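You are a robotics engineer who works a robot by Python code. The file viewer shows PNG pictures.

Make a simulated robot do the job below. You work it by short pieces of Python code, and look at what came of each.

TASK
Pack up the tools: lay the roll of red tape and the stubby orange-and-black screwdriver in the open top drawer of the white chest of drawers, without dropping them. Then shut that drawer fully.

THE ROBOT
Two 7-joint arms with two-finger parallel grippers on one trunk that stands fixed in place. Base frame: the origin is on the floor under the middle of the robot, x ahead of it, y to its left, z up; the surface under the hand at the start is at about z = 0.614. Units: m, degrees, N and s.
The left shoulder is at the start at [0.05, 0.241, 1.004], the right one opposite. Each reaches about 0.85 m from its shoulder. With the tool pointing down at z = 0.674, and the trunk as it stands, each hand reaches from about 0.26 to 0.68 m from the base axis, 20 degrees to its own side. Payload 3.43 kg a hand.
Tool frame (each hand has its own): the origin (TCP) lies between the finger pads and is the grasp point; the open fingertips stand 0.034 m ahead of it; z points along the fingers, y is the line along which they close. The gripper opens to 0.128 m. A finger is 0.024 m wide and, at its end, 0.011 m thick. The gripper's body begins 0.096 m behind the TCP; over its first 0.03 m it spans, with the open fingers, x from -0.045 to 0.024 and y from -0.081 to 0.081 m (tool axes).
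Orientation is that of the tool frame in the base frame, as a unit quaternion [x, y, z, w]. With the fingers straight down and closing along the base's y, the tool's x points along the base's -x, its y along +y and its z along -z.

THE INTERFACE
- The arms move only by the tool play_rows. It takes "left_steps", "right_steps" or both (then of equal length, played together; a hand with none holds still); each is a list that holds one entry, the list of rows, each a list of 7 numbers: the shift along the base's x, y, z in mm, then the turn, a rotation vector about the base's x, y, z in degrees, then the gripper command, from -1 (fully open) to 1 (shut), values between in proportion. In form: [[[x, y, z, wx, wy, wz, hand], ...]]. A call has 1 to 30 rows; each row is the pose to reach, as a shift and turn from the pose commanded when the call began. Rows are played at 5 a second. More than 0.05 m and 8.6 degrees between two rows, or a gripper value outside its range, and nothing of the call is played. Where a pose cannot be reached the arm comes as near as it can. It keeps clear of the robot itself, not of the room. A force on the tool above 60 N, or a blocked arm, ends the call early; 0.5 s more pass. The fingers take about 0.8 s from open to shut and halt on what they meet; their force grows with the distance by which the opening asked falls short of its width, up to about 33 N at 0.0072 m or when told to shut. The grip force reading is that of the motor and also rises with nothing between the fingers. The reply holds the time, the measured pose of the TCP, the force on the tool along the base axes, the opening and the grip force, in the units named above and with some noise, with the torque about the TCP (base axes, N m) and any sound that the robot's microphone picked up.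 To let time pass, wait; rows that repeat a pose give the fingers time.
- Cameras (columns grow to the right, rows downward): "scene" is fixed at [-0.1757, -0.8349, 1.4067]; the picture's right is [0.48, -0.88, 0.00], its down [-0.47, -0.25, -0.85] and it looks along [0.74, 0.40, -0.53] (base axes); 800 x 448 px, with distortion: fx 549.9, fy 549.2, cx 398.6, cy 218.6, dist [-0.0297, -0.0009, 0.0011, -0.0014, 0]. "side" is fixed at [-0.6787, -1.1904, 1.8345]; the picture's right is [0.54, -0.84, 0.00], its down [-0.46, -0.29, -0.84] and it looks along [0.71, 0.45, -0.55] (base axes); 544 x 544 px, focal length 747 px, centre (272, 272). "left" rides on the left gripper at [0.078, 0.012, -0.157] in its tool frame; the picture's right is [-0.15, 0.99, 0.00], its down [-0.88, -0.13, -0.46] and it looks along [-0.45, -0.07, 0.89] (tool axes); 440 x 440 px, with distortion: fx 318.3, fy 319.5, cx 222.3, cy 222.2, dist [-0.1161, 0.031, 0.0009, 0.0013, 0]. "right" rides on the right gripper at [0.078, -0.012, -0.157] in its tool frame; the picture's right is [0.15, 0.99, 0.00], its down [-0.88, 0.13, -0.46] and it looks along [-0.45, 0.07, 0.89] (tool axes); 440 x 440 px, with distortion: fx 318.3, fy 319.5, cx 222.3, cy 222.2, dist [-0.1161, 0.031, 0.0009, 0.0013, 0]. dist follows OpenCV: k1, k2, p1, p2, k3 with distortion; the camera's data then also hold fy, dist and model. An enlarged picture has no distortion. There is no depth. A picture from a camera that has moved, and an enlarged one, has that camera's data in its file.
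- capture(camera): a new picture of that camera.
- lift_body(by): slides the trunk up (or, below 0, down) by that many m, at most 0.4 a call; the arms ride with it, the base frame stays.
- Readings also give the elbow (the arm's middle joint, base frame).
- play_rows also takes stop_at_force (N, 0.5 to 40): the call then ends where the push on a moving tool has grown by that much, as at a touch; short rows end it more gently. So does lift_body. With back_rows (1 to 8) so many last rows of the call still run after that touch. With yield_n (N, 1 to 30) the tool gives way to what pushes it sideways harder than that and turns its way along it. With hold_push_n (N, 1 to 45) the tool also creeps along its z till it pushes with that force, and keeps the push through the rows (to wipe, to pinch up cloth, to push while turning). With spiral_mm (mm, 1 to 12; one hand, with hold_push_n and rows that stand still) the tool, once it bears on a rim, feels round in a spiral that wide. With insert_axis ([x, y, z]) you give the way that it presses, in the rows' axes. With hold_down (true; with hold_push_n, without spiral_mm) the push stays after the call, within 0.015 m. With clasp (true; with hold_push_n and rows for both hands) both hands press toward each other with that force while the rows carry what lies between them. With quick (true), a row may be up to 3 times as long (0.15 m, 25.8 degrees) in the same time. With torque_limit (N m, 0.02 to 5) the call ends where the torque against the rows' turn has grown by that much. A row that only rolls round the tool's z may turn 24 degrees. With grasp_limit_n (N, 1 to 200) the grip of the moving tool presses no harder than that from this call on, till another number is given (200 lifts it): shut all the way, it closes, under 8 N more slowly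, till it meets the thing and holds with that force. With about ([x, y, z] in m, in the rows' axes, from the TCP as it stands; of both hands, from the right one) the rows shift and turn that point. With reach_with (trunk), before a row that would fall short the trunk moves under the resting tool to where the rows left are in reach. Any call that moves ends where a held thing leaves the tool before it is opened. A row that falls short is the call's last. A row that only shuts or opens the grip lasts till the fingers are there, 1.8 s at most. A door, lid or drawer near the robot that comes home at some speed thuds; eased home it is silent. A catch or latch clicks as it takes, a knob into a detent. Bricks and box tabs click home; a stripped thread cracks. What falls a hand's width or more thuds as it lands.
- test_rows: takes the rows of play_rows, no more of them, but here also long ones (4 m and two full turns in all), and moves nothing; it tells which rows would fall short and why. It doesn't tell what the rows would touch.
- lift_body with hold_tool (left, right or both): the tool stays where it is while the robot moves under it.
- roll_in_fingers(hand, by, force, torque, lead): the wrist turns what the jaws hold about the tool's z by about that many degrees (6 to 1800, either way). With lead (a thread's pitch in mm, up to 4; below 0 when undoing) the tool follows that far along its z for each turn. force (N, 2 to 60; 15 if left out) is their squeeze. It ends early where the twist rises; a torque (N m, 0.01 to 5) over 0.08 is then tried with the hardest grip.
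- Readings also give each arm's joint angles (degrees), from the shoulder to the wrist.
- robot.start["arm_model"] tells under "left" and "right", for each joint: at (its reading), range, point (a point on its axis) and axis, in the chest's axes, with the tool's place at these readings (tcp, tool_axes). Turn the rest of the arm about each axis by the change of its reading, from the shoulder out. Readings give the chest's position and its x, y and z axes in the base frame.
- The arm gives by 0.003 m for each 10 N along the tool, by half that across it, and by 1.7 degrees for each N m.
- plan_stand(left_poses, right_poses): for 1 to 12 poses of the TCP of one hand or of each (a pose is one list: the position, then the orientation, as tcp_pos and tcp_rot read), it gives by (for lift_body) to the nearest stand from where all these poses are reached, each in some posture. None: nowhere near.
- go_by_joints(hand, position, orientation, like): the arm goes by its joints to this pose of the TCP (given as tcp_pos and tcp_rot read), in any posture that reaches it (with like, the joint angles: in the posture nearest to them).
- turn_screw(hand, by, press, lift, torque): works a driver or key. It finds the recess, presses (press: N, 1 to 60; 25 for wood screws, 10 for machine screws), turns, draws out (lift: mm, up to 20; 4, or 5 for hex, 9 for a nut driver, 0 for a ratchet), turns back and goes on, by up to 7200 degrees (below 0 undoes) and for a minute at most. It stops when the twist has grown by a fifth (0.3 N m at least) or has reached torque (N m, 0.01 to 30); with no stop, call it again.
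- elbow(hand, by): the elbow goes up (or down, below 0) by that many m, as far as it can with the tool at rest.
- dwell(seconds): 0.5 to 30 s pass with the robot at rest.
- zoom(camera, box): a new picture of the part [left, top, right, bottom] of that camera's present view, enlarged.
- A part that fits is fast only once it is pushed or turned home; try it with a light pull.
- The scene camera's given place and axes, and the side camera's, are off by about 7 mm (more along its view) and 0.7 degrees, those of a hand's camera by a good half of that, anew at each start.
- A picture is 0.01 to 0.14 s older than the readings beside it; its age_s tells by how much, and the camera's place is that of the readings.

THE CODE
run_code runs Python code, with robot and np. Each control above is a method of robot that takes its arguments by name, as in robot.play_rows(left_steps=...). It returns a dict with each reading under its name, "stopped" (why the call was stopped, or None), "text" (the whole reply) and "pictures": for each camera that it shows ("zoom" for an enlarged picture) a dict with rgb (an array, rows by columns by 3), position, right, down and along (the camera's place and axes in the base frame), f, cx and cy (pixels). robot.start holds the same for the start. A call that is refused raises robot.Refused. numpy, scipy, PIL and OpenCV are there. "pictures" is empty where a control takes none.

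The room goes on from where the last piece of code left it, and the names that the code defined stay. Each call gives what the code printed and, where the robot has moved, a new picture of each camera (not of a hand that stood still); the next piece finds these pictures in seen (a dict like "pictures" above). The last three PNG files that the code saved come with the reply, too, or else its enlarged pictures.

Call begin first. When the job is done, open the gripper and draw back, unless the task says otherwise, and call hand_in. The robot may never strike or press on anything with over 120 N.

Request:
begin()

```text
The code runs in /workdir/runs/start0.
t: 0.0
left_tcp_pos: [0.4353, -0.0676, 1.0743]
left_tcp_rot: [0.001, 1.0, 0.0, 0.001]
left_force: [-0.4, 0.4, 0.7]
left_torque: [0.03, 0.0, 0.01]
left_opening: 0.1278
left_finger_force: 0.1
left_joint angles: [124.2, -11.0, -80.0, 43.7, -67.0, 115.2, -117.1]
left_elbow: [0.2951, 0.1639, 1.177]
right_tcp_pos: [0.248, -0.3643, 1.0846]
right_tcp_rot: [-0.001, 1.0, 0.001, 0.0]
right_force: [0.2, 0.0, -0.2]
right_torque: [0.01, -0.01, -0.06]
right_opening: 0.128
right_finger_force: 0.1
right_joint angles: [16.1, 123.2, 27.0, 107.5, -40.8, 115.2, -147.4]
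right_elbow: [0.0175, -0.4943, 1.1797]
trunk travel left (down, up): [-0.175, 0.226]
chest position: [0.0, 0.0003, 1.0036]
chest axes: [[1.0, 0.0, 0.0], [0.0, 1.0, 0.0], [0.0, 0.0, 1.0]]
at 0 s; pictures: scene, right, left, side
```

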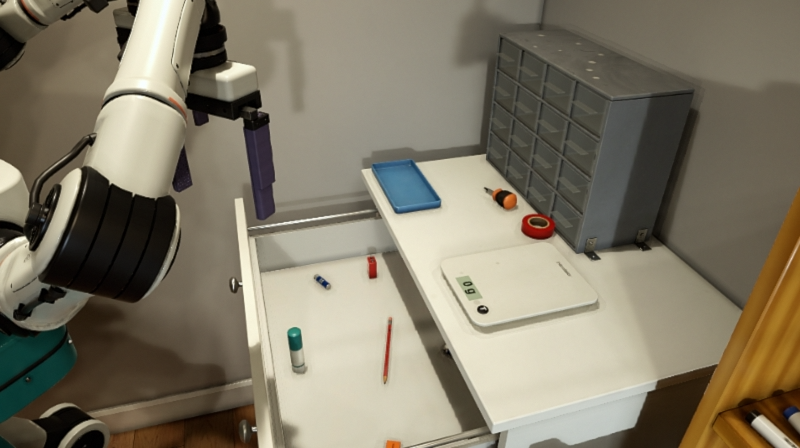

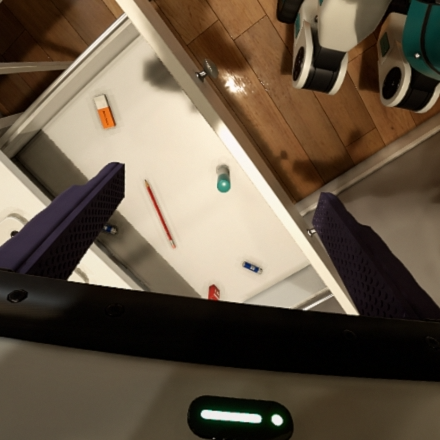

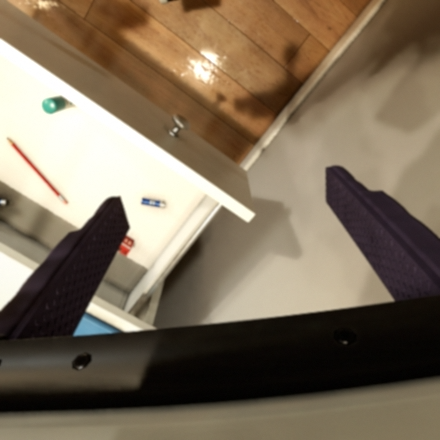

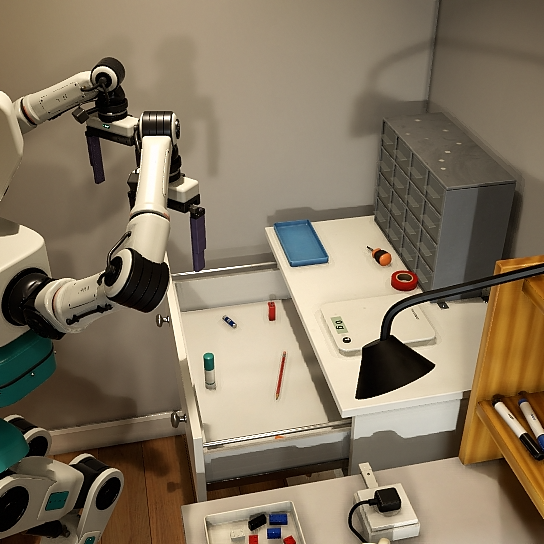

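```python
import numpy as np, cv2
from PIL import Image
print(robot.start.keys())
for k,p in robot.start['pictures'].items():
    print(k,{a:(b if a!='rgb' else b.shape) for a,b in p.items()})
print(robot.start['arm_model'])
z1=robot.zoom(camera='scene',box=[440,150,620,270])
z2=robot.zoom(camera='side',box=[330,210,450,330])
z3=robot.zoom(camera='scene',box=[200,170,530,448])
```

```text
dict_keys(['stopped', 'text', 't', 'left_tcp_pos', 'left_tcp_rot', 'left_force', 'left_torque', 'left_opening', 'left_finger_force', 'left_joint angles', 'left_elbow', 'right_tcp_pos', 'right_tcp_rot', 'right_force', 'right_torque', 'right_opening', 'right_finger_force', 'right_joint angles', 'right_elbow', 'trunk travel left (down, up)', 'chest position', 'chest axes', 'pictures', 'arm_model'])
scene {'position': array([-0.1757, -0.8349,  1.4067]), 'right': array([ 0.4776, -0.8786,  0.    ]), 'down': array([-0.4683, -0.2546, -0.8461]), 'along': array([ 0.7434,  0.4041, -0.533 ]), 'f': 549.9, 'cx': 398.6, 'cy': 218.6, 'fy': 549.2, 'dist': array([-0.0297, -0.0009,  0.0011, -0.0014,  0.    ]), 'model': 'radial', 'age_s': 0.022, 'rgb': (448, 800, 3)}
right {'position': array([ 0.1703, -0.3741,  1.241 ]), 'right': array([-0.1458,  0.9893, -0.0016]), 'down': array([0.8801, 0.1305, 0.4565]), 'along': array([ 0.4518,  0.0651, -0.8897]), 'f': 318.3, 'cx': 222.3, 'cy': 222.2, 'fy': 319.5, 'dist': array([-0.1161,  0.031 ,  0.0009,  0.0013,  0.    ]), 'model': 'radial', 'age_s': 0.024, 'rgb': (440, 440, 3)}
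left {'position': array([ 0.3566, -0.0556,  1.2307]), 'right': array([ 0.1462,  0.9893, -0.0016]), 'down': array([ 0.8807, -0.1295,  0.4557]), 'along': array([ 0.4507, -0.068 , -0.8901]), 'f': 318.3, 'cx': 222.3, 'cy': 222.2, 'fy': 319.5, 'dist': array([-0.1161,  0.031 ,  0.0009,  0.0013,  0.    ]), 'model': 'radial', 'age_s': 0.034, 'rgb': (440, 440, 3)}
side {'position': array([-0.6787, -1.1904,  1.8345]), 'right': array([ 0.5365, -0.8439,  0.    ]), 'down': array([-0.4633, -0.2946, -0.8358]), 'along': array([ 0.7053,  0.4484, -0.549 ]), 'f': 747.3, 'cx': 272.0, 'cy': 272.0, 'age_s': 0.051, 'rgb': (544, 544, 3)}
{'left': {'at': [124.22, -11.0, -80.03, 43.66, -66.97, 115.16, -117.11], 'range': [[-66.0, 170.0], [-23.0, 147.0], [-147.0, 147.0], [2.0, 144.0], [-164.0, 164.0], [-115.0, 115.0], [-172.0, 172.0]], 'point': [[0.05, 0.1768, 0.0], [0.05, 0.2412, 0.0], [0.1255, 0.2234, 0.0513], [0.2966, 0.1627, 0.1719], [0.3511, 0.0967, 0.2198], [0.4352, -0.0676, 0.3066], [0.4352, -0.0676, 0.2516]], 'axis': [[0.0, -1.0, 0.0], [-0.5624, 0.0, 0.8269], [-0.8117, 0.1907, -0.5521], [0.5266, -0.17, -0.8329], [-0.4127, 0.8054, -0.4254], [0.89, 0.456, 0.0], [0.0, 0.0002, 1.0]], 'slides': [False, False, False, False, False, False, False], 'tcp': [0.4353, -0.0676, 0.0706], 'tool_axes': [[-1.0, -0.0003, 0.0], [-0.0003, 1.0, -0.0002], [0.0, -0.0002, -1.0]]}, 'right': {'at': [16.1, 123.2, 26.97, 107.49, -40.76, 115.16, -147.37], 'range': [[-66.0, 170.0], [-23.0, 147.0], [-147.0, 147.0], [2.0, 144.0], [-164.0, 164.0], [-115.0, 115.0], [-172.0, 172.0]], 'point': [[0.05, -0.1767, 0.0], [0.05, -0.2411, 0.0], [0.0359, -0.319, 0.0489], [0.018, -0.4956, 0.1753], [0.0927, -0.4632, 0.2299], [0.2482, -0.3636, 0.3166], [0.2482, -0.3636, 0.2616]], 'axis': [[0.0, -1.0, 0.0], [-0.9608, 0.0, -0.2773], [-0.1518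, -0.8368, 0.526], [-0.6425, 0.488, 0.5908], [0.762, 0.4883, 0.4254], [-0.5395, 0.842, -0.0001], [0.0002, 0.0, -1.0]], 'slides': [False, False, False, False, False, False, False], 'tcp': [0.2482, -0.3636, 0.0806], 'tool_axes': [[-1.0, -0.0002, -0.0002], [-0.0002, 1.0, 0.0], [0.0002, 0.0, -1.0]]}}
at 0 s; pictures: 002_zoom.png, 003_zoom.png, 004_zoom.png
```

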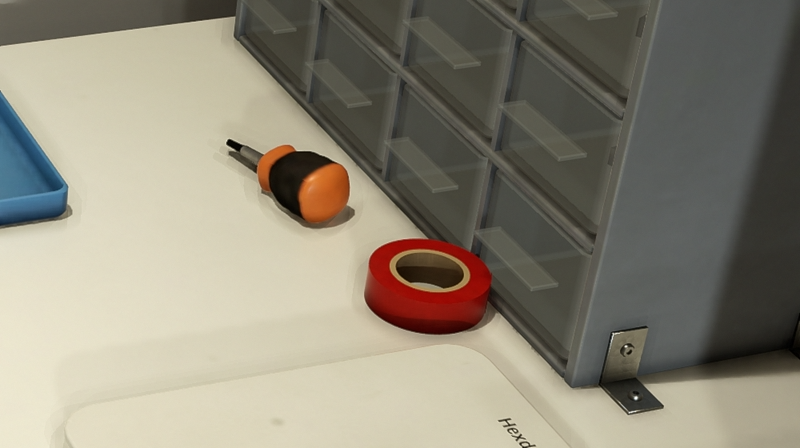

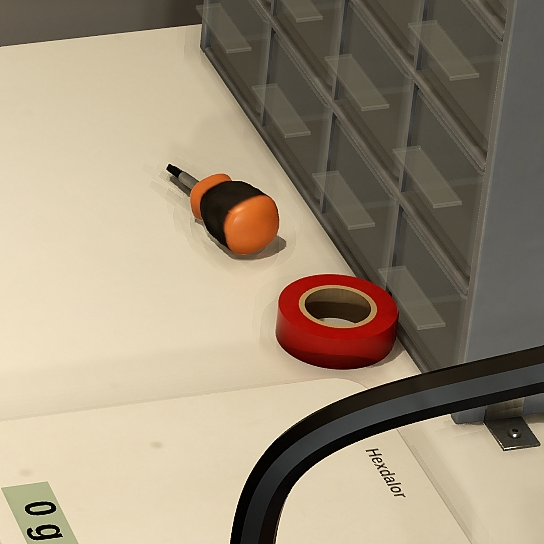

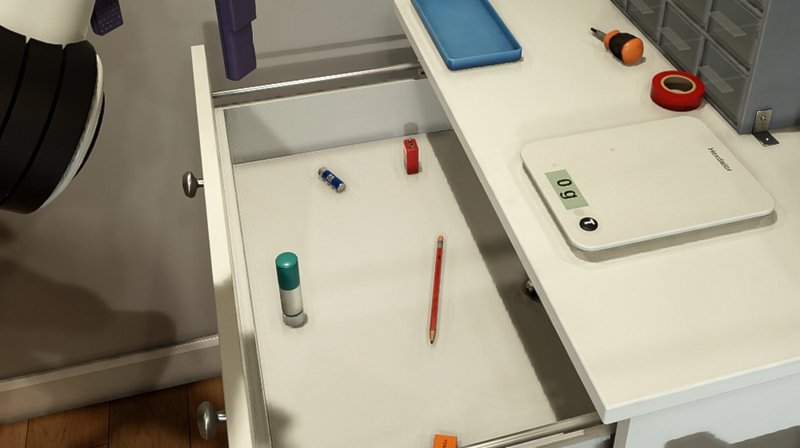

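```python
from scipy.spatial.transform import Rotation as R
np.set_printoptions(precision=4,suppress=True)
def ray(p,uv):
    fx=p['f']; fy=p.get('fy',fx)
    K=np.array([[fx,0,p['cx']],[0,fy,p['cy']],[0,0,1]])
    d=np.array(p.get('dist',np.zeros(5)),float)
    n=cv2.undistortPointsIter(np.array([[uv]],float),K,d,None,None,(3,50,1e-9))[0,0]
    v=n[0]*np.array(p['right'])+n[1]*np.array(p['down'])+np.array(p['along'])
    return np.array(p['position']),v/np.linalg.norm(v)
def onz(p,uv,z):
    o,v=ray(p,uv); return o+v*(z-o[2])/v[2]
def proj(p,X):
    X=np.atleast_2d(X)-np.array(p['position'])
    c=np.stack([X@np.array(p['right']),X@np.array(p['down']),X@np.array(p['along'])],1)
    fx=p['f']; fy=p.get('fy',fx)
    K=np.array([[fx,0,p['cx']],[0,fy,p['cy']],[0,0,1]])
    d=np.array(p.get('dist',np.zeros(5)),float)
    return cv2.projectPoints(c,np.zeros(3),np.zeros(3),K,d)[0][:,0]
def tri(*obs):
    A=np.zeros((3,3));b=np.zeros(3);rs=[]
    for p,uv in obs:
        o,v=ray(p,uv);M=np.eye(3)-np.outer(v,v);A+=M;b+=M@o;rs.append((o,M))
    X=np.linalg.solve(A,b)
    return X,np.array([np.linalg.norm(M@(X-o)) for o,M in rs])
P0=robot.start['pictures']
S,D,L0,R0=P0['scene'],P0['side'],P0['left'],P0['right']
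print('glue top',tri((S,(294,332)),(D,(208.5,356)),(R0,(223.5,185)),(L0,(50,105))))
print('battery',tri((S,(322.5,282)),(D,(229,321)),(R0,(252.5,267)),(L0,(153,202))))
print('pencil tip',tri((S,(385,384)),(D,(277,400)),(R0,(146,179)),(L0,(8,138))))
print('pencil end',tri((S,(390,318)),(D,(284,352)),(R0,(174,247)),(L0,(66,202))))
print('knob far',tri((S,(234,285)),(D,(160,320)),(L0,(180,121))))
print('knob near',tri((S,(244,431)),(D,(175,419)),(R0,(208,68))))
print('front corner',tri((S,(238,199)),(L0,(251,218))))
print('tape',tri((S,(538,222)),(D,(404,277))))
print('sd',tri((S,(510,202)),(D,(385,259))))
print('top corner far',tri((S,(362,170)),(D,(265,228))))
print('top corner near',tri((S,(492,426)),(D,(341,411))))
for k in ['left','right']:
    Image.fromarray(P0[k]['rgb']).resize((1100,1100),Image.LANCZOS).save(k+'0.png')
```

```text
glue top (array([ 0.3677, -0.3398,  0.7186]), array([0.0093, 0.0095, 0.0061, 0.0041]))
battery (array([ 0.5892, -0.238 ,  0.6361]), array([0.0098, 0.0103, 0.008 , 0.0039]))
pencil tip (array([ 0.4129, -0.4978,  0.6256]), array([0.0094, 0.0107, 0.0051, 0.0024]))
pencil end (array([ 0.5636, -0.4243,  0.6312]), array([0.01  , 0.0107, 0.0063, 0.0031]))
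knob far (array([ 0.4318, -0.1383,  0.7037]), array([0.0098, 0.0108, 0.0014]))
knob near (array([ 0.1771, -0.3947,  0.7087]), array([0.0106, 0.0075, 0.0036]))
front corner (array([ 0.563 , -0.0429,  0.813 ]), array([0.0045, 0.0045]))
tape (array([ 0.8455, -0.6221,  0.7714]), array([0.0021, 0.0021]))
sd (array([ 0.9196, -0.5352,  0.7579]), array([0.0014, 0.0014]))
top corner far (array([ 0.8122, -0.2091,  0.8079]), array([0.009, 0.009]))
top corner near (array([ 0.2862, -0.7281,  0.8084]), array([0.0078, 0.0078]))
at 0 s; pictures: left0.png, right0.png
```

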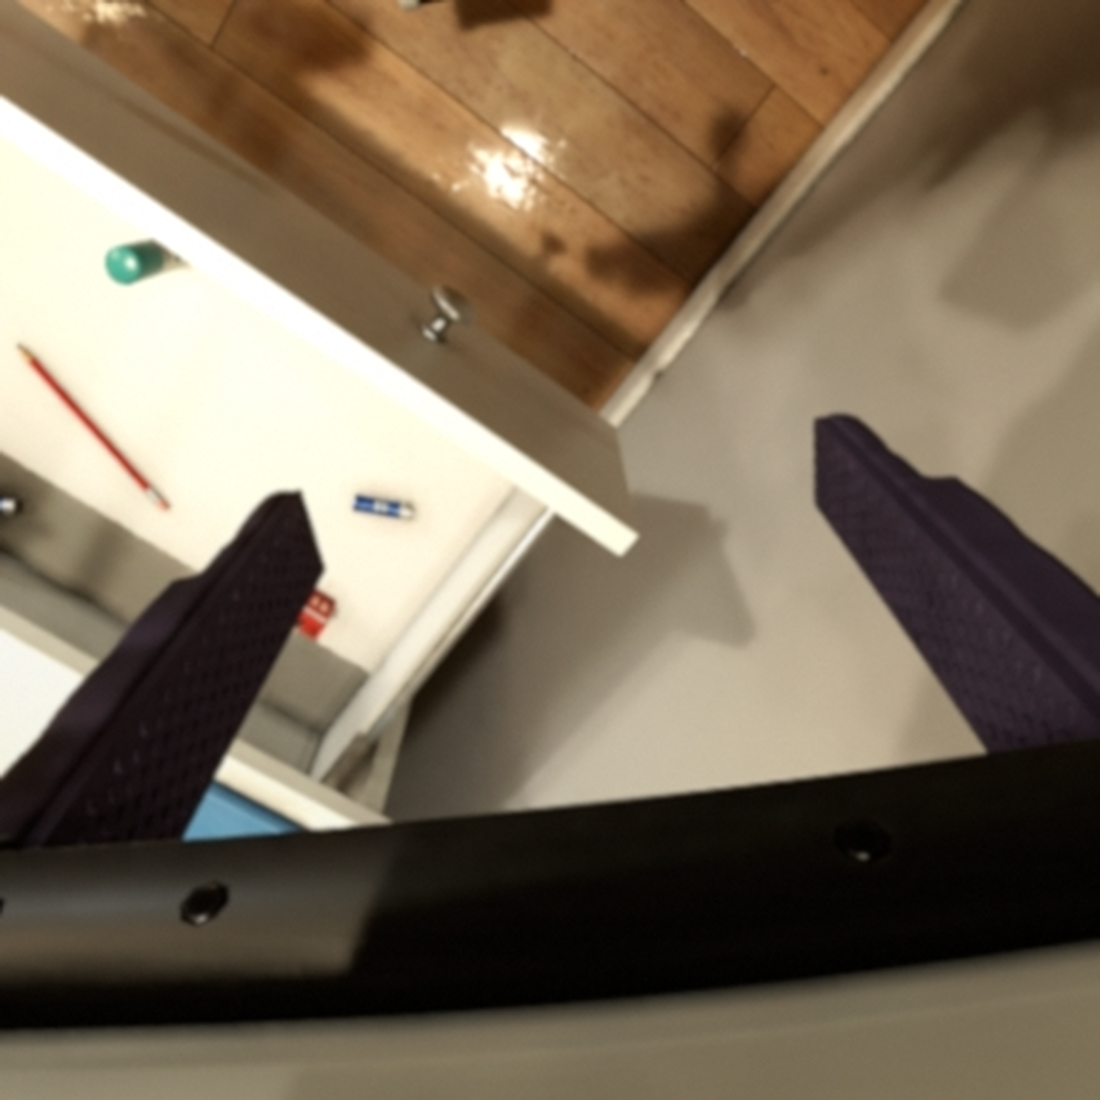

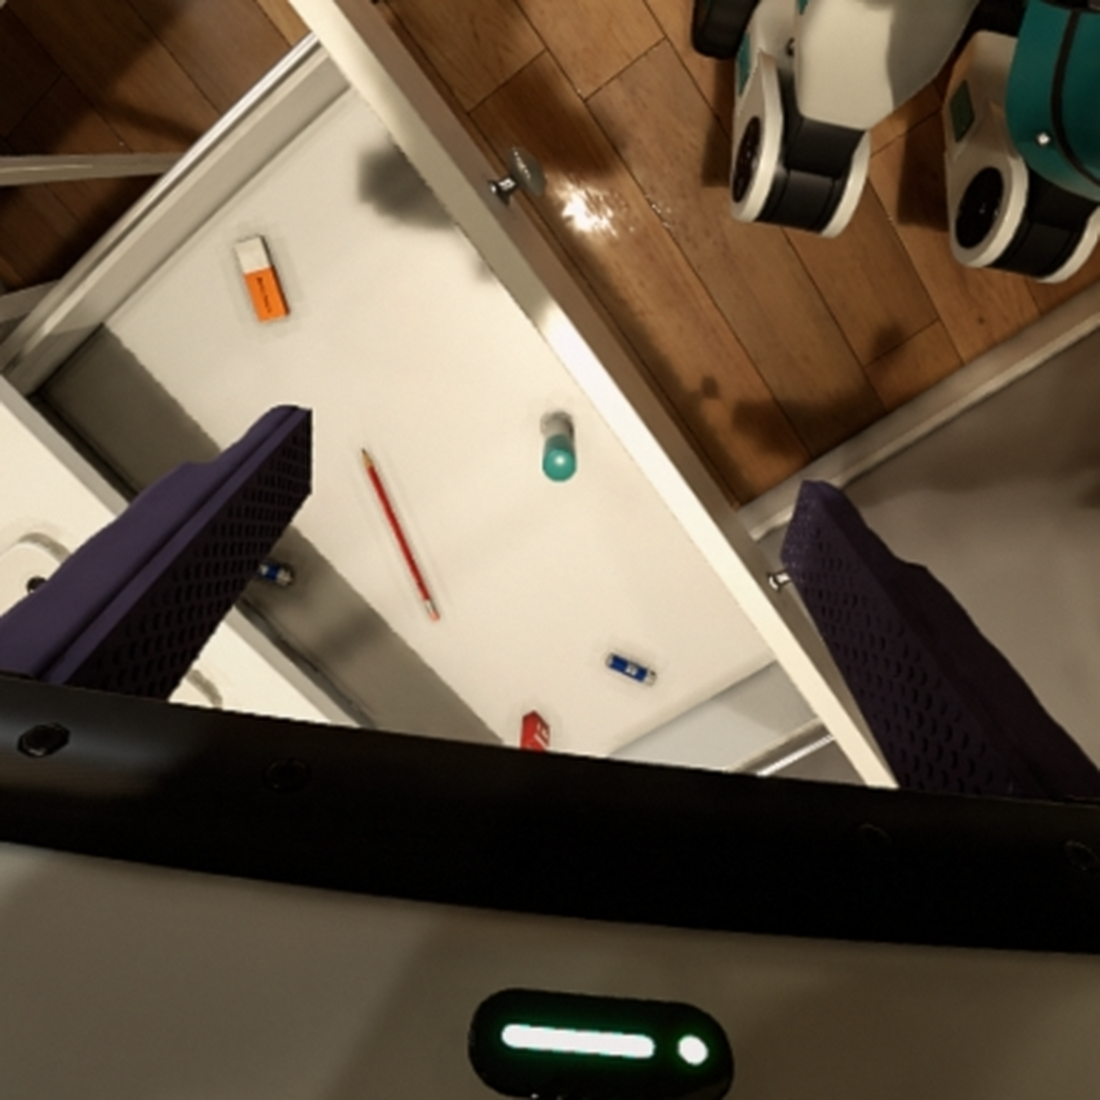

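```python
def uv(X,ang=-45):
    a=np.radians(ang);X=np.array(X);return np.array([X[0]*np.cos(a)+X[1]*np.sin(a),-X[0]*np.sin(a)+X[1]*np.cos(a),X[2]])
for zt in [0.80,0.82]:
  print(zt)
  for n,px,dz in [('far front corner',(362,170),0),('near front corner',(492,426),0),('back near?',(742,310),0),('org front near',(576,253),0),('org front far',(486,160),0),('org back near',(652,236),0),('tape',(538,221),0.019),('sd end',(510,202),0.016),('sd tip',(485,188),0.01),('scale fl',(441,262),0.015),('scale nl',(476,326),0.015),('scale nr',(600,299),0.015),('scale fr',(550,240),0.015),('tray near r',(441,203),0.01)]:
    X=onz(S,px,zt+dz);print(n,X,uv(X))
for n,px in [('org top near',(611,98))]:
    o,v=ray(S,px)
    for z in [1.0,1.05,1.1,1.15]: print(n,z,onz(S,px,z),uv(onz(S,px,z)))
for n,px in [('panel',(251,218)),('panel2',(0,45))]:
    print(n,uv(onz(L0,px,0.80)))
for n,px in [('panel',(352,312)),('panel2',(122,0))]:
    print(n,uv(onz(R0,px,0.80)))
```

```text
0.8
far front corner [ 0.8217 -0.1924  0.8   ] [0.7171 0.445  0.8   ]
near front corner [ 0.2843 -0.7231  0.8   ] [ 0.7123 -0.3103  0.8   ]
back near? [ 0.6933 -1.0109  0.8   ] [ 1.205  -0.2246  0.8   ]
org front near [ 0.7236 -0.7279  0.8   ] [ 1.0263 -0.003   0.8   ]
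org front far [ 1.0164 -0.4354  0.8   ] [1.0266 0.4109 0.8   ]
org back near [ 0.8544 -0.8482  0.8   ] [1.2039 0.0044 0.8   ]
tape [ 0.7692 -0.6382  0.819 ] [0.9952 0.0926 0.819 ]
sd end [ 0.8193 -0.5631  0.816 ] [0.9775 0.1812 0.816 ]
sd tip [ 0.8619 -0.4909  0.81  ] [0.9566 0.2623 0.81  ]
scale fl [ 0.5574 -0.523   0.815 ] [0.764  0.0243 0.815 ]
scale nl [ 0.4333 -0.6399  0.815 ] [ 0.7588 -0.1461  0.815 ]
scale nr [ 0.5898 -0.7963  0.815 ] [ 0.9801 -0.146   0.815 ]
scale fr [ 0.7203 -0.6766  0.815 ] [0.9877 0.0309 0.815 ]
tray near r [ 0.7547 -0.4321  0.81  ] [0.8392 0.2281 0.81  ]
0.82
far front corner [ 0.7888 -0.2136  0.82  ] [0.7088 0.4068 0.82  ]
near front corner [ 0.2691 -0.7268  0.82  ] [ 0.7042 -0.3236  0.82  ]
back near? [ 0.6646 -1.0051  0.82  ] [ 1.1807 -0.2408  0.82  ]
org front near [ 0.694  -0.7314  0.82  ] [ 1.0079 -0.0265  0.82  ]
org front far [ 0.9771 -0.4486  0.82  ] [1.0081 0.3738 0.82  ]
org back near [ 0.8205 -0.8477  0.82  ] [ 1.1796 -0.0193  0.82  ]
tape [ 0.737  -0.6449  0.839 ] [0.9772 0.0652 0.839 ]
sd end [ 0.7856 -0.5723  0.836 ] [0.9602 0.1508 0.836 ]
sd tip [ 0.8271 -0.5024  0.83  ] [0.9401 0.2296 0.83  ]
scale fl [ 0.5326 -0.5336  0.835 ] [ 0.7539 -0.0007  0.835 ]
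scale nl [ 0.4127 -0.6465  0.835 ] [ 0.7489 -0.1653  0.835 ]
scale nr [ 0.564  -0.7976  0.835 ] [ 0.9627 -0.1652  0.835 ]
scale fr [ 0.69   -0.6819  0.835 ] [0.9701 0.0057 0.835 ]
tray near r [ 0.7235 -0.4456  0.83  ] [0.8267 0.1965 0.83  ]
org top near 1.0 [ 1.0401 -0.6957  1.    ] [1.2274 0.2435 1.    ]
org top near 1.05 [ 0.8906 -0.7128  1.05  ] [1.1338 0.1257 1.05  ]
org top near 1.1 [ 0.7412 -0.7299  1.1   ] [1.0402 0.0079 1.1   ]
org top near 1.15 [ 0.5917 -0.747   1.15  ] [ 0.9466 -0.1098  1.15  ]
panel [0.4374 0.3743 0.8   ]
panel2 [ 0.4352 -0.0334  0.8   ]
panel [0.4377 0.3331 0.8   ]
panel2 [ 0.4387 -0.2764  0.8   ]
at 0 s; pictures: none, as the robot has not moved
```

```python
from scipy.optimize import least_squares
AM=robot.start['arm_model']
def fk(h,q,cz=1.0036,pts=False):
    m=AM[h];Rm=np.eye(3);t=np.zeros(3);P=[]
    for i in range(7):
        p=np.array(m['point'][i]);a=np.array(m['axis'][i]);a=a/np.linalg.norm(a)
        P.append(Rm@p+t)
        Ri=R.from_rotvec(a*np.radians(q[i]-m['at'][i])).as_matrix()
        t=Rm@(p-Ri@p)+t;Rm=Rm@Ri
    c=np.array([0,0,cz])
    X=Rm@np.array(m['tcp'])+t+c;Ro=Rm@np.array(m['tool_axes']).T
    return (X,Ro,np.array(P)+c) if pts else (X,Ro)
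U=np.array([1,-1,0])/2**.5;V=np.array([1,1,0])/2**.5;Z=np.array([0,0,1.])
def B(u,v,z): return u*U+v*V+z*Z
def ori(az,pitch,roll=0):
    # az from +u toward +v, pitch below horizontal; roll 0: camera on top / forward
    a=np.radians(az);p=np.radians(pitch)
    h=np.cos(a)*U+np.sin(a)*V
    z=np.cos(p)*h-np.sin(p)*Z;x=np.sin(p)*h+np.cos(p)*Z;y=np.cross(z,x)
    return R.from_matrix(np.stack([x,y,z],1))*R.from_rotvec([0,0,np.radians(roll)])
def ik(h,X,Ro,cz=1.0036,q0=None,n=12,seed=0):
    rg=np.array(AM[h]['range']);rng=np.random.default_rng(seed);out=[]
    for k in range(n):
        s=np.clip(q0,rg[:,0]+1.1,rg[:,1]-1.1) if (q0 is not None and k==0) else rng.uniform(rg[:,0]+5,rg[:,1]-5)
        def f(q):
            x,r=fk(h,q,cz);return np.r_[(x-X)*1000,(R.from_matrix(r)*Ro.inv()).as_rotvec()*200]
        r=least_squares(f,s,bounds=(rg[:,0]+1,rg[:,1]-1),max_nfev=60)
        out.append((np.linalg.norm(r.fun),r.x))
    return sorted(out,key=lambda a:a[0])
for nm,g in [('tape',(0.985,0.08,0.82)),('sd',(0.965,0.175,0.825))]:
  for az in [0,15,25]:
    for p in [20,30,35,40,45]:
        o=ori(az,p);X=B(*g)-0.02*o.apply([0,0,1])
        r=robot.plan_stand(right_poses=[list(X)+list(o.as_quat())])
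        print(nm,az,p,r['text'][:150].replace('\n',' '))
```

```text
tape 0 20 by: -0.1
tape 0 30 by: None
tape 0 35 by: None
tape 0 40 by: None
tape 0 45 by: None
tape 15 20 by: -0.1
tape 15 30 by: None
tape 15 35 by: None
tape 15 40 by: None
tape 15 45 by: None
tape 25 20 by: -0.1
tape 25 30 by: None
tape 25 35 by: None
tape 25 40 by: None
tape 25 45 by: None
sd 0 20 by: None
sd 0 30 by: None
sd 0 35 by: None
sd 0 40 by: None
sd 0 45 by: None
sd 15 20 by: None
sd 15 30 by: None
sd 15 35 by: None
sd 15 40 by: None
sd 15 45 by: None
sd 25 20 by: -0.1
sd 25 30 by: None
sd 25 35 by: None
sd 25 40 by: None
sd 25 45 by: None
at 0 s; pictures: scene, side
```

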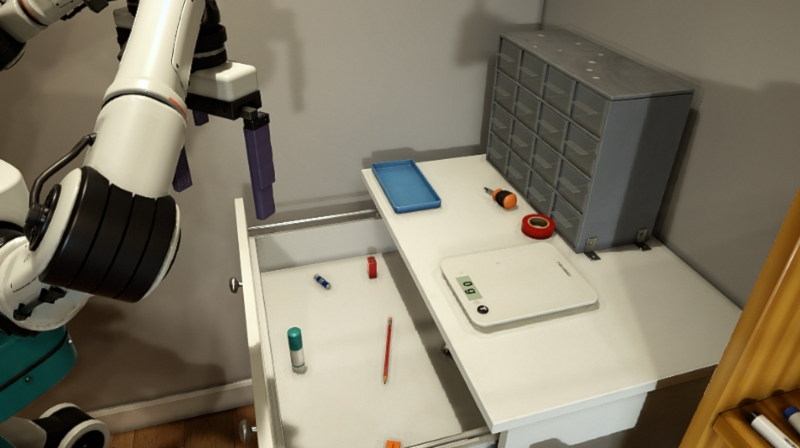

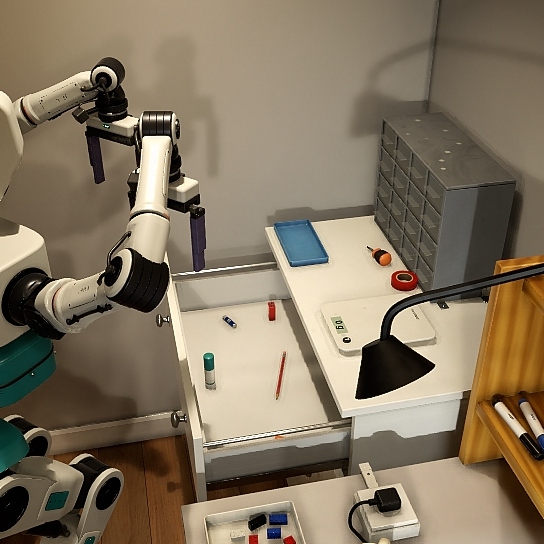

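```python
qR=np.array(robot.start['right_joint angles'])
for g,az,p in [((0.78,0.06,1.0),15,25),((0.965,0.07,0.83),15,25),((0.945,0.165,0.83),22,22),((0.6,-0.1,0.66),10,80)]:
    print(g)
    for cz in [1.0036,0.93]:
        s=ik('right',B(*g),ori(az,p),cz=cz,q0=qR,n=8)
        for e,q in s[:5]:
            x,r,P=fk('right',q,cz,True)
            print(cz,round(e,1),q.round(0),'elbow',uv(P[3]).round(2))
```

```text
(0.78, 0.06, 1.0)
1.0036 0.0 [  71.   71.  -49.  105. -145.   77.   56.] elbow [ 0.49 -0.26  0.98]
1.0036 0.0 [  61.   67.  -35.  105.   31.  -80. -129.] elbow [ 0.49 -0.24  0.95]
1.0036 0.0 [-17. 140.   0. 105.  52. -37. -77.] elbow [ 0.41 -0.21  1.23]
1.0036 0.0 [ -18.  131.    9.  105. -128.   44.   94.] elbow [ 0.43 -0.24  1.19]
1.0036 0.0 [ 57.   2.  29. 105. 161.  88. -16.] elbow [0.41 0.04 0.85]
0.93 0.0 [ -28.  116.   42.   99. -122.   63.   67.] elbow [ 0.46 -0.27  1.06]
0.93 0.0 [ -46.  111.   67.   99.   52.  -70. -119.] elbow [ 0.48 -0.27  1.01]
0.93 0.0 [ -34.  114.   51.   99. -125.   66.   65.] elbow [ 0.46 -0.27  1.04]
0.93 0.0 [  62.   33.    1.   99.    6.  -99. -166.] elbow [ 0.49 -0.09  0.82]
0.93 2.6 [ 71.   1.  29.  98. 152.  92. -20.] elbow [0.43 0.07 0.85]
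(0.965, 0.07, 0.83)
1.0036 0.0 [  61.   46.  -39.   46. -155.   36.   34.] elbow [ 0.5  -0.14  0.91]
1.0036 0.0 [ 65.  13.  49.  46. 162.  39. -23.] elbow [ 0.46 -0.    0.89]
1.0036 6.1 [  55.   39.  -14.   48. -163.   40.   19.] elbow [ 0.49 -0.12  0.88]
1.0036 22.4 [ -65.  146.   -0.   56. -159.   10.  146.] elbow [ 0.5  -0.09  1.09]
1.0036 26.1 [ 101.   15.  146.   43. -163.    2. -166.] elbow [0.48 0.01 1.04]
0.93 0.0 [ 70.  14.  43.  49. 160.  47. -19.] elbow [0.47 0.   0.84]
0.93 0.0 [  91.   54.  -91.   49.   48.  -34. -132.] elbow [ 0.52 -0.16  0.93]
0.93 0.0 [-62. 146.   2.  49. -96.   7.  80.] elbow [ 0.5  -0.09  1.03]
0.93 0.1 [  96.   53. -104.   49.   53.  -32. -128.] elbow [ 0.51 -0.16  0.95]
0.93 6.7 [  61.   39.  -11.   51. -162.   48.   14.] elbow [ 0.5  -0.11  0.83]
(0.945, 0.165, 0.83)
1.0036 0.0 [  75.   42.  -73.   41. -149.   27.   52.] elbow [ 0.51 -0.11  0.95]
1.0036 0.0 [  66.   39.  -48.   41.   23.  -30. -142.] elbow [ 0.5  -0.1   0.92]
1.0036 23.6 [  97.    9.  146.   39. -163.    6. -163.] elbow [0.46 0.04 1.02]
1.0036 25.5 [  83.   21.  146.    3. -152.  -15. -171.] elbow [ 0.49 -0.02  0.95]
1.0036 28.0 [  82.   25. -145.    3.  -12.   14.  -20.] elbow [ 0.49 -0.02  0.95]
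0.93 0.0 [  88.   45.  -89.   45.   44.  -31. -130.] elbow [ 0.52 -0.11  0.92]
0.93 0.0 [ 108.   37. -146.   45. -117.   16.   76.] elbow [ 0.51 -0.09  0.99]
0.93 0.0 [  73.   40.  -47.   45. -152.   38.   31.] elbow [ 0.51 -0.1   0.87]
0.93 5.5 [  65.   33.  -18.   47. -163.   42.   15.] elbow [ 0.5  -0.08  0.83]
0.93 12.5 [ -65.  146.   19.   50. -119.   12.   90.] elbow [ 0.5  -0.08  1.02]
(0.6, -0.1, 0.66)
1.0036 0.0 [ 63. -17.  85. 113. -56. -91. 122.] elbow [0.35 0.1  0.87]
1.0036 2.4 [ 97.  -9. 118. 112. 103.  59. -72.] elbow [0.4  0.1  1.03]
1.0036 4.3 [ -11.  101.  -19.  112. -101.   53.   63.] elbow [ 0.44 -0.33  1.05]
1.0036 85.7 [ 120.    3.  146.  104. -162.  -22. -171.] elbow [0.42 0.04 1.14]
1.0036 85.9 [ 118.    2.  146.  103. -160.  -22. -171.] elbow [0.42 0.05 1.14]
0.93 0.0 [ 128.   99. -131.  116. -105.   84.   54.] elbow [ 0.41 -0.37  0.9 ]
0.93 0.0 [ -57.   81.   53.  116.   76.  -83. -125.] elbow [ 0.41 -0.37  0.9 ]
0.93 0.0 [ -28.   74.   31.  116. -110.   92.   52.] elbow [ 0.4  -0.36  0.85]
0.93 1.5 [102. -13. 108. 116.  95.  68. -68.] elbow [0.38 0.11 0.99]
0.93 72.6 [ 134.    3.  146.  113. -163.  -20. -171.] elbow [0.39 0.01 1.13]
at 0 s; pictures: none, as the robot has not moved
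```

```python
for z in [0.7,0.75,0.8]: print('desk corner',uv(onz(D,(183,506),z)),uv(onz(D,(462,458),z)))
for z in [0.95,1.0,1.1,1.2,1.3]:
    X=onz(D,(395,370),z);print('lamp',uv(X),proj(S,X))
Xl=B(0.76,0.04,1.0);Ol=ori(15,25)
e,ql=ik('right',Xl,Ol,q0=np.array([5,110,0,105,-135,55,80.]),n=1)[0];print(e,ql)
for s in np.linspace(0,1,11):
    x,r,P=fk('right',qR+(ql-qR)*s,pts=True)
    print(uv(x).round(2),'el',uv(P[3]).round(2),'wr',uv(P[5]).round(2),'cam',uv(x+r@np.array([0.078,-0.012,-0.157])).round(2))
```

```text
desk corner [ 0.4011 -0.3787  0.7   ] [ 0.9615 -0.3818  0.7   ]
desk corner [ 0.3994 -0.4202  0.75  ] [ 0.9351 -0.4232  0.75  ]
desk corner [ 0.3976 -0.4618  0.8   ] [ 0.9086 -0.4647  0.8   ]
lamp [ 0.8005 -0.3685  0.95  ] [[599.57   362.1947]]
lamp [ 0.7757 -0.4224  1.    ] [[619.5372 371.3844]]
lamp [ 0.7261 -0.5301  1.1   ] [[683.2627 400.6985]]
lamp [ 0.6765 -0.6379  1.2   ] [[829.769 467.991]]
lamp [ 0.6269 -0.7457  1.3   ] [[1356.7091  705.7294]]
2.0980624815824057e-07 [ -16.4203  114.1272   19.6741  110.6968 -132.0815   57.4671   81.3079]
[ 0.43 -0.08  1.08] el [ 0.36 -0.34  1.18] wr [ 0.43 -0.08  1.32] cam [ 0.39 -0.15  1.24]
[ 0.48 -0.07  1.07] el [ 0.37 -0.33  1.18] wr [ 0.45 -0.07  1.3 ] cam [ 0.39 -0.11  1.22]
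[ 0.52 -0.05  1.05] el [ 0.38 -0.33  1.17] wr [ 0.47 -0.06  1.28] cam [ 0.41 -0.06  1.19]
[ 0.56 -0.04  1.04] el [ 0.39 -0.32  1.17] wr [ 0.48 -0.05  1.26] cam [ 0.44 -0.02  1.17]
[ 0.6  -0.03  1.03] el [ 0.4  -0.32  1.16] wr [ 0.5  -0.04  1.24] cam [0.48 0.02 1.15]
[ 0.64 -0.02  1.03] el [ 0.41 -0.31  1.16] wr [ 0.51 -0.03  1.22] cam [0.53 0.04 1.14]
[ 0.68 -0.01  1.02] el [ 0.42 -0.31  1.15] wr [ 0.52 -0.03  1.2 ] cam [0.57 0.05 1.14]
[ 0.7  -0.    1.02] el [ 0.42 -0.3   1.15] wr [ 0.53 -0.02  1.17] cam [0.6  0.06 1.14]
[0.73 0.01 1.01] el [ 0.43 -0.3   1.14] wr [ 0.54 -0.02  1.15] cam [0.63 0.05 1.15]
[0.75 0.02 1.01] el [ 0.44 -0.3   1.13] wr [ 0.55 -0.02  1.13] cam [0.64 0.04 1.15]
[0.76 0.04 1.  ] el [ 0.44 -0.29  1.13] wr [ 0.55 -0.02  1.1 ] cam [0.65 0.02 1.14]
at 0 s; pictures: none, as the robot has not moved
```

```python
r=robot.go_by_joints(hand='right',position=list(Xl),orientation=list(Ol.as_quat()),like=list(ql))
print(r['text'])
```

```text
t: 5.0
left_tcp_pos: [0.4353, -0.0677, 1.0743]
left_tcp_rot: [0.001, 1.0, 0.0, 0.001]
left_force: [-0.6, 0.0, -0.4]
left_torque: [0.01, 0.01, 0.03]
left_opening: 0.1278
left_finger_force: 0.1
left_joint angles: [124.3, -11.0, -80.0, 43.6, -67.0, 115.2, -117.2]
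left_elbow: [0.2934, 0.1627, 1.1747]
right_tcp_pos: [0.5648, -0.5091, 1.0015]
right_tcp_rot: [0.815, -0.219, 0.518, 0.139]
right_force: [-1.2, 0.4, 0.1]
right_torque: [-0.01, -0.01, -0.01]
right_opening: 0.128
right_finger_force: 0.0
right_joint angles: [-16.9, 113.8, 20.6, 110.5, -131.7, 57.9, 80.6]
right_elbow: [0.1092, -0.5249, 1.1237]
trunk travel left (down, up): [-0.175, 0.226]
chest position: [0.0001, 0.0003, 1.0033]
chest axes: [[1.0, 0.0, -0.0001], [0.0, 1.0, 0.0], [0.0001, 0.0, 1.0]]
at 5 s; pictures: scene, right, side
```

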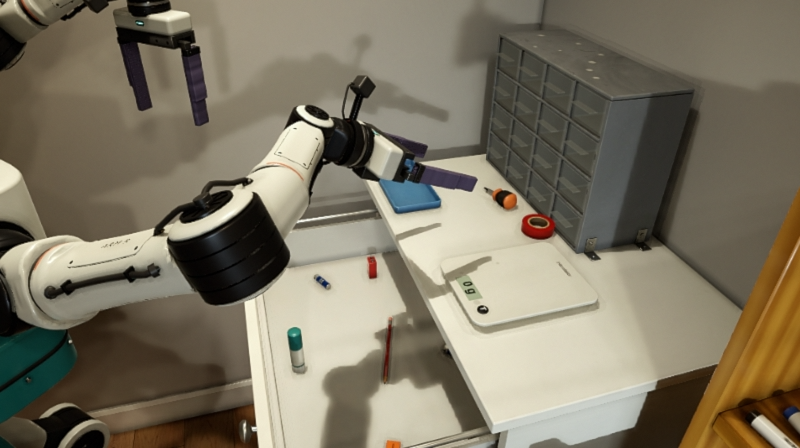

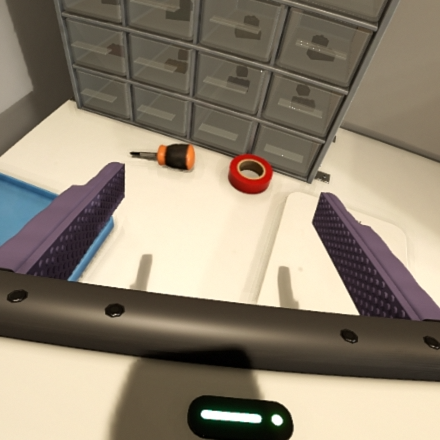

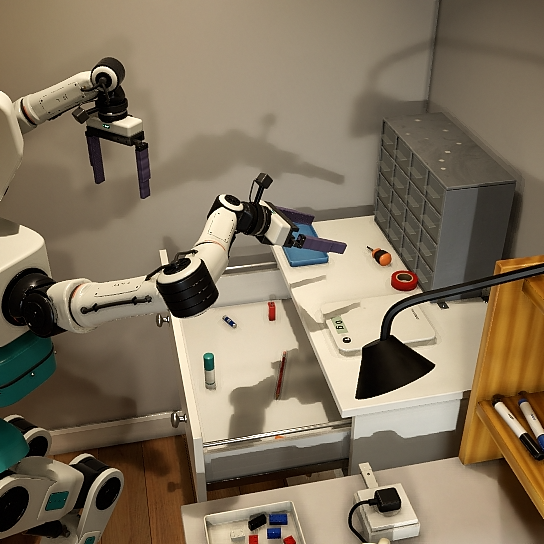

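```python
from scipy.spatial.transform import Slerp
st={'last':r}
cmd={'right':(Xl.copy(),Ol),'left':(np.array(robot.start['left_tcp_pos']),R.from_quat(robot.start['left_tcp_rot']))}
grip={'right':-1.0,'left':-1.0}
def cur(h='right'):
    r=st['last'];return np.array(r[h+'_tcp_pos']),R.from_quat(r[h+'_tcp_rot'])
def mkrows(h,X,O,g=None,step=0.02,astep=4,n=None,hold=0,smooth=True):
    X0,O0=cmd[h];d=np.array(X)-X0;w=(O*O0.inv()).as_rotvec()
    if n is None: n=int(max(1,np.ceil(np.linalg.norm(d)/step),np.ceil(np.degrees(np.linalg.norm(w))/astep)))
    n=min(n,30-hold)
    g=grip[h] if g is None else g
    ss=np.arange(1,n+1)/n
    if smooth and n>3: ss=0.5*ss+0.5*(1-np.cos(np.pi*ss))/2
    ss=list(ss)+[1]*hold
    return [[float(a) for a in np.r_[d*s*1000,np.degrees(w)*s,g]] for s in ss]
def rep(r,h='right'):
    X=np.array(r[h+'_tcp_pos']);O=R.from_quat(r[h+'_tcp_rot']);z=uv(O.apply([0,0,1]))
    print('t',r['t'],'stop',r['stopped'],'uvz',uv(X),'az %.1f pitch %.1f'%(np.degrees(np.arctan2(z[1],z[0])),np.degrees(np.arcsin(-z[2]))),'F',uv(r[h+'_force']).round(1),'open',r[h+'_opening'],'gf',r[h+'_finger_force'],'q',r[h+'_joint angles'],'el',uv(r[h+'_elbow']).round(3),'cz',r['chest position'][2])
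    known=('t:','left_','right_','trunk travel','chest ')
    ex=[l for l in r['text'].split('\n') if l and not l.startswith(known)]
    if ex: print('  >>',ex)
def move(X,O=None,g=None,h='right',step=0.02,astep=4,n=None,hold=0,smooth=True,**kw):
    O=cmd[h][1] if O is None else O
    rows=mkrows(h,X,O,g,step,astep,n,hold,smooth)
    r=robot.play_rows(**{h+'_steps':[rows]},**kw);st['last']=r
    if g is not None: grip[h]=g
    if r['stopped'] or np.linalg.norm(cur(h)[0]-X)>0.006: cmd[h]=cur(h)
    else: cmd[h]=(np.array(X,float),O)
    rep(r,h);return r
def test(X,O=None,h='right',**k):
    O=cmd[h][1] if O is None else O
    r=robot.test_rows(**{h+'_steps':[mkrows(h,X,O,**k)]});print(r['text']);return r
def zm(cam,box,name=None):
    p=robot.zoom(camera=cam,box=box)['pictures']['zoom']
    if name: Image.fromarray(p['rgb']).save(name+'.png')
    return p
A1=seen['right']
A1z=zm('right',[115,100,295,280],'a1')
move(B(0.84,0.17,0.96),ori(12,25))
A2=robot.capture(camera='right')['pictures']['right']
A2z=zm('right',[130,90,370,330],'a2')
```

```text
t 7.1 stop None uvz [0.8409 0.1694 0.9598] az 11.8 pitch 25.1 F [-0.5 -0.4  0.3] open 0.128 gf 0.0 q [-51.5, 141.2, 33.2, 77.1, -125.9, 46.6, 92.7] el [ 0.483 -0.12   1.144] cz 1.0033
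  >> ["right joints allow a turn about the tool's z of: [90.0, -270.0]"]
at 7 s; pictures: scene, right, side, a1.png, a2.png
```

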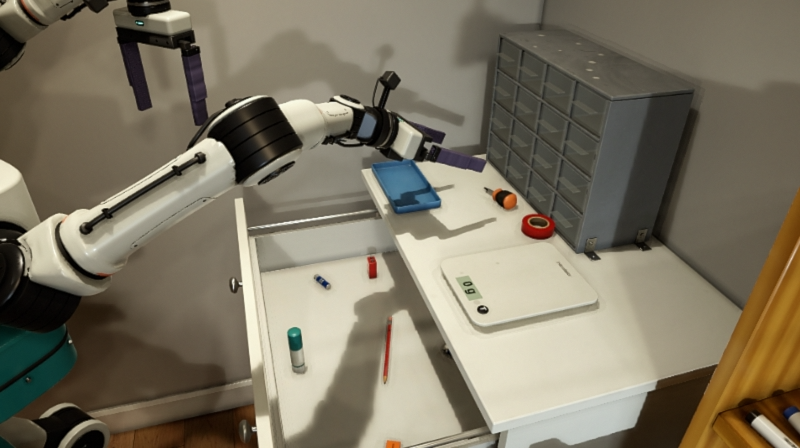

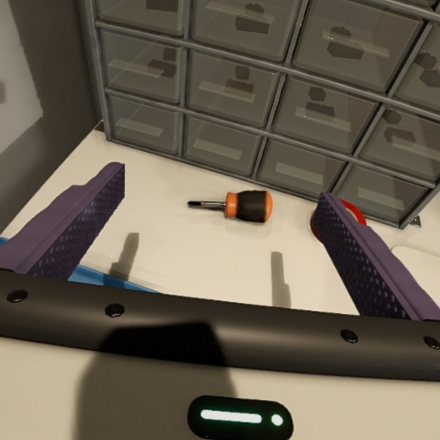

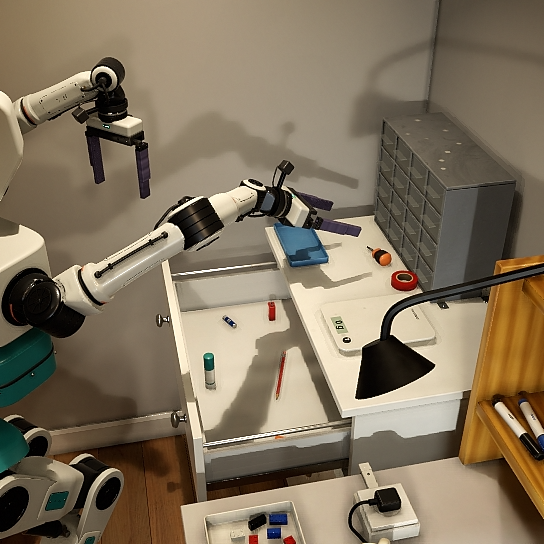

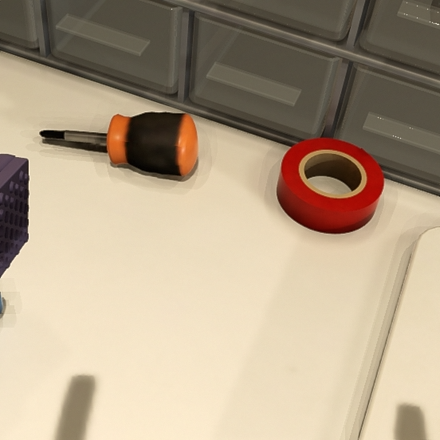

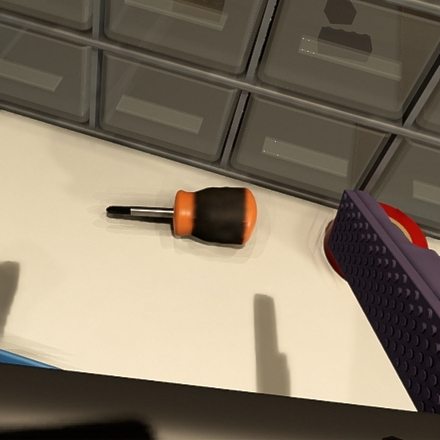

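```python
def T(n,*o):
    X,e=tri(*o);print(n,uv(X),e);return X
Sz,Dz=z1['pictures']['zoom'],z2['pictures']['zoom']
T('tip',(A1z,(39,133)),(A2z,(106,210)))
T('tip+S',(A1z,(39,133)),(A2z,(106,210)),(Sz,(228,141)))
T('collar',(A1z,(108,139)),(A2z,(175,213)))
T('butt',(A1z,(198,146)),(A2z,(257,217)))
T('org near foot',(A1,(316,183)),(A2,(405,229)))
T('org near foot+S',(A1,(316,183)),(A2,(405,229)),(Sz,(570,386)))
T('org far foot',(A1,(77,108)),(A2,(106,139)))
T('screw',(A1,(324.5,177.5)),(A2,(415.5,221)))
T('screw',(A1,(324.5,177.5)),(A2,(415.5,221)),(Sz,(635,396)))
T('tape c',(A1z,(333,173)),(Sz,(430,270)))
T('tape c',(A1z,(333,173)),(Dz,(338,307)))
for z in [0.82,0.825,0.83,0.835]:
    print(z,uv(onz(A1z,(333,173),z)),np.linalg.norm(onz(A1z,(281,168),z)-onz(A1z,(384,180),z)))
for px in [(424,230),(440,227),(356,440)]: print('scale',uv(onz(A1z,px,0.825)))
for px in [(115,222),(78,278),(0,175),(55,195)]: print('tray',uv(onz(A1,px,0.825)))
for px in [(207,75),(295,106)]:
    print('handle',[uv(onz(A1z,px,z)).round(3) for z in (0.83,0.84,0.85)])
T('handle l',(A1z,(207,75)),(A2z,(262,153)))
T('handle r',(A1z,(295,106)),(A2z,(360,179)))
```

```text
tip [0.9522 0.2216 0.8299] [0.0004 0.0004]
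tip+S [0.9365 0.2155 0.843 ] [0.004  0.0041 0.006 ]
collar [0.9584 0.1799 0.8378] [0.0003 0.0003]
butt [0.974  0.1305 0.8394] [0.0002 0.0002]
org near foot [ 1.0313 -0.0455  0.8139] [0.0013 0.0013]
org near foot+S [ 1.0069 -0.0362  0.8309] [0.0067 0.0058 0.0074]
org far foot [1.0237 0.3607 0.8209] [0.0003 0.0003]
screw [ 1.0404 -0.055   0.823 ] [0.0004 0.0004]
screw [ 1.0302 -0.0512  0.8289] [0.0029 0.0028 0.0042]
tape c [0.9708 0.0497 0.8502] [0.0037 0.0037]
tape c [0.9886 0.0521 0.8442] [0.0038 0.0038]
0.82 [1.0103 0.0532 0.82  ] 0.0651820562708849
0.825 [1.0047 0.0527 0.825 ] 0.06415524379024713
0.83 [0.999  0.0523 0.83  ] 0.06312843130960935
0.835 [0.9934 0.0518 0.835 ] 0.062101618828971514
scale [ 0.9821 -0.0097  0.825 ]
scale [ 0.9888 -0.0183  0.825 ]
scale [ 0.8336 -0.0051  0.825 ]
tray [0.8412 0.1803 0.825 ]
tray [0.7608 0.1789 0.825 ]
tray [0.8467 0.3585 0.825 ]
tray [0.8475 0.2706 0.825 ]
handle [array([1.052, 0.154, 0.83 ]), array([1.039, 0.15 , 0.84 ]), array([1.026, 0.146, 0.85 ])]
handle [array([1.049, 0.092, 0.83 ]), array([1.036, 0.09 , 0.84 ]), array([1.023, 0.087, 0.85 ])]
handle l [1.0047 0.139  0.8649] [0.0011 0.0011]
handle r [0.9901 0.0815 0.8766] [0.0008 0.0008]
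at 7 s; pictures: none, as the robot has not moved
```

```python
ZT=0.82
def grasp_pose(c,az,p,past=0.010,clear=0.003,zt=None):
    zt=ZT if zt is None else zt
    o=ori(az,p);a=np.radians(az);h=np.cos(a)*U+np.sin(a)*V
    low=B(c[0],c[1],zt+clear)+past*h
    return low-o.apply([-0.012,0,0.034]),o
for nm,c,azs in [('tape',(0.988,0.051),[0,8]),('sd',(0.961,0.176),[17])]:
  for az in azs:
    for p in [20,25,30,35]:
        X,o=grasp_pose(c,az,p)
        print(nm,az,p,uv(X),end=' ');test(X,o)
```

```text
tape 0 20 [0.9702 0.051  0.8459] right hand would fall short: row 9, 10, 11 (row 9: joint 1, 2 at its end (1 is at the shoulder); short by 0.011 m and 1.0 degrees; another posture of the arm reaches the last pose; with reach_with the robot looks for a place from which the rows are in reach)
tape 0 25 [0.9723 0.051  0.8482] right hand would fall short: row 9, 10, 11 (row 9: joint 1, 2 at its end (1 is at the shoulder); short by 0.01 m and 1.0 degrees; another posture of the arm reaches the last pose; with reach_with the robot looks for a place from which the rows are in reach)
tape 0 30 [0.9746 0.051  0.8504] right hand would fall short: row 9, 10, 11 (row 9: joint 1, 2 at its end (1 is at the shoulder); short by 0.011 m and 1.0 degrees; another posture of the arm reaches the last pose; with reach_with the robot looks for a place from which the rows are in reach)
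tape 0 35 [0.977  0.051  0.8523] right hand would fall short: row 9, 10, 11 (row 9: joint 1, 2 at its end (1 is at the shoulder); short by 0.019 m and 1.0 degrees; another posture of the arm reaches the last pose; with reach_with the robot looks for a place from which the rows are in reach)
tape 8 20 [0.9703 0.0485 0.8459] right hand would fall short: row 10, 11 (row 10: joint 1, 2 at its end (1 is at the shoulder); short by 0.009 m and 0.0 degrees; another posture of the arm reaches the last pose; with reach_with the robot looks for a place from which the rows are in reach)
tape 8 25 [0.9724 0.0488 0.8482] right hand would fall short: row 10, 11 (row 10: joint 1, 2 at its end (1 is at the shoulder); short by 0.008 m and 0.0 degrees; another posture of the arm reaches the last pose; with reach_with the robot looks for a place from which the rows are in reach)
tape 8 30 [0.9747 0.0491 0.8504] right hand would fall short: row 10, 11 (row 10: joint 1, 2 at its end (1 is at the shoulder); short by 0.012 m and 0.0 degrees; another posture of the arm reaches the last pose; with reach_with the robot looks for a place from which the rows are in reach)
tape 8 35 [0.9771 0.0495 0.8523] right hand would fall short: row 9, 10, 11 (row 9: joint 1, 2 at its end (1 is at the shoulder); short by 0.006 m and 0.0 degrees; another posture of the arm reaches the last pose; with reach_with the robot looks for a place from which the rows are in reach)
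sd 17 20 [0.9439 0.1708 0.8459] right hand would fall short: row 6, 7, 8 (row 6: joint 1, 2 at its end (1 is at the shoulder); short by 0.021 m and 1.0 degrees; another posture of the arm reaches the last pose; with reach_with the robot looks for a place from which the rows are in reach)
sd 17 25 [0.9459 0.1714 0.8482] right hand would fall short: row 6, 7, 8 (row 6: joint 1, 2 at its end (1 is at the shoulder); short by 0.021 m and 1.0 degrees; another posture of the arm reaches the last pose; with reach_with the robot looks for a place from which the rows are in reach)
sd 17 30 [0.9481 0.1721 0.8504] right hand would fall short: row 6, 7, 8 (row 6: joint 1, 2 at its end (1 is at the shoulder); short by 0.023 m and 1.0 degrees; another posture of the arm reaches the last pose; with reach_with the robot looks for a place from which the rows are in reach)
sd 17 35 [0.9505 0.1728 0.8523] right hand would fall short: row 5, 6, 7, 8 (row 5: joint 1, 2 at its end (1 is at the shoulder); short by 0.007 m and 0.0 degrees; no clear posture reaches the last pose from here; with reach_with the robot looks for a place from which the rows are in reach)
at 7 s; pictures: scene, side
```

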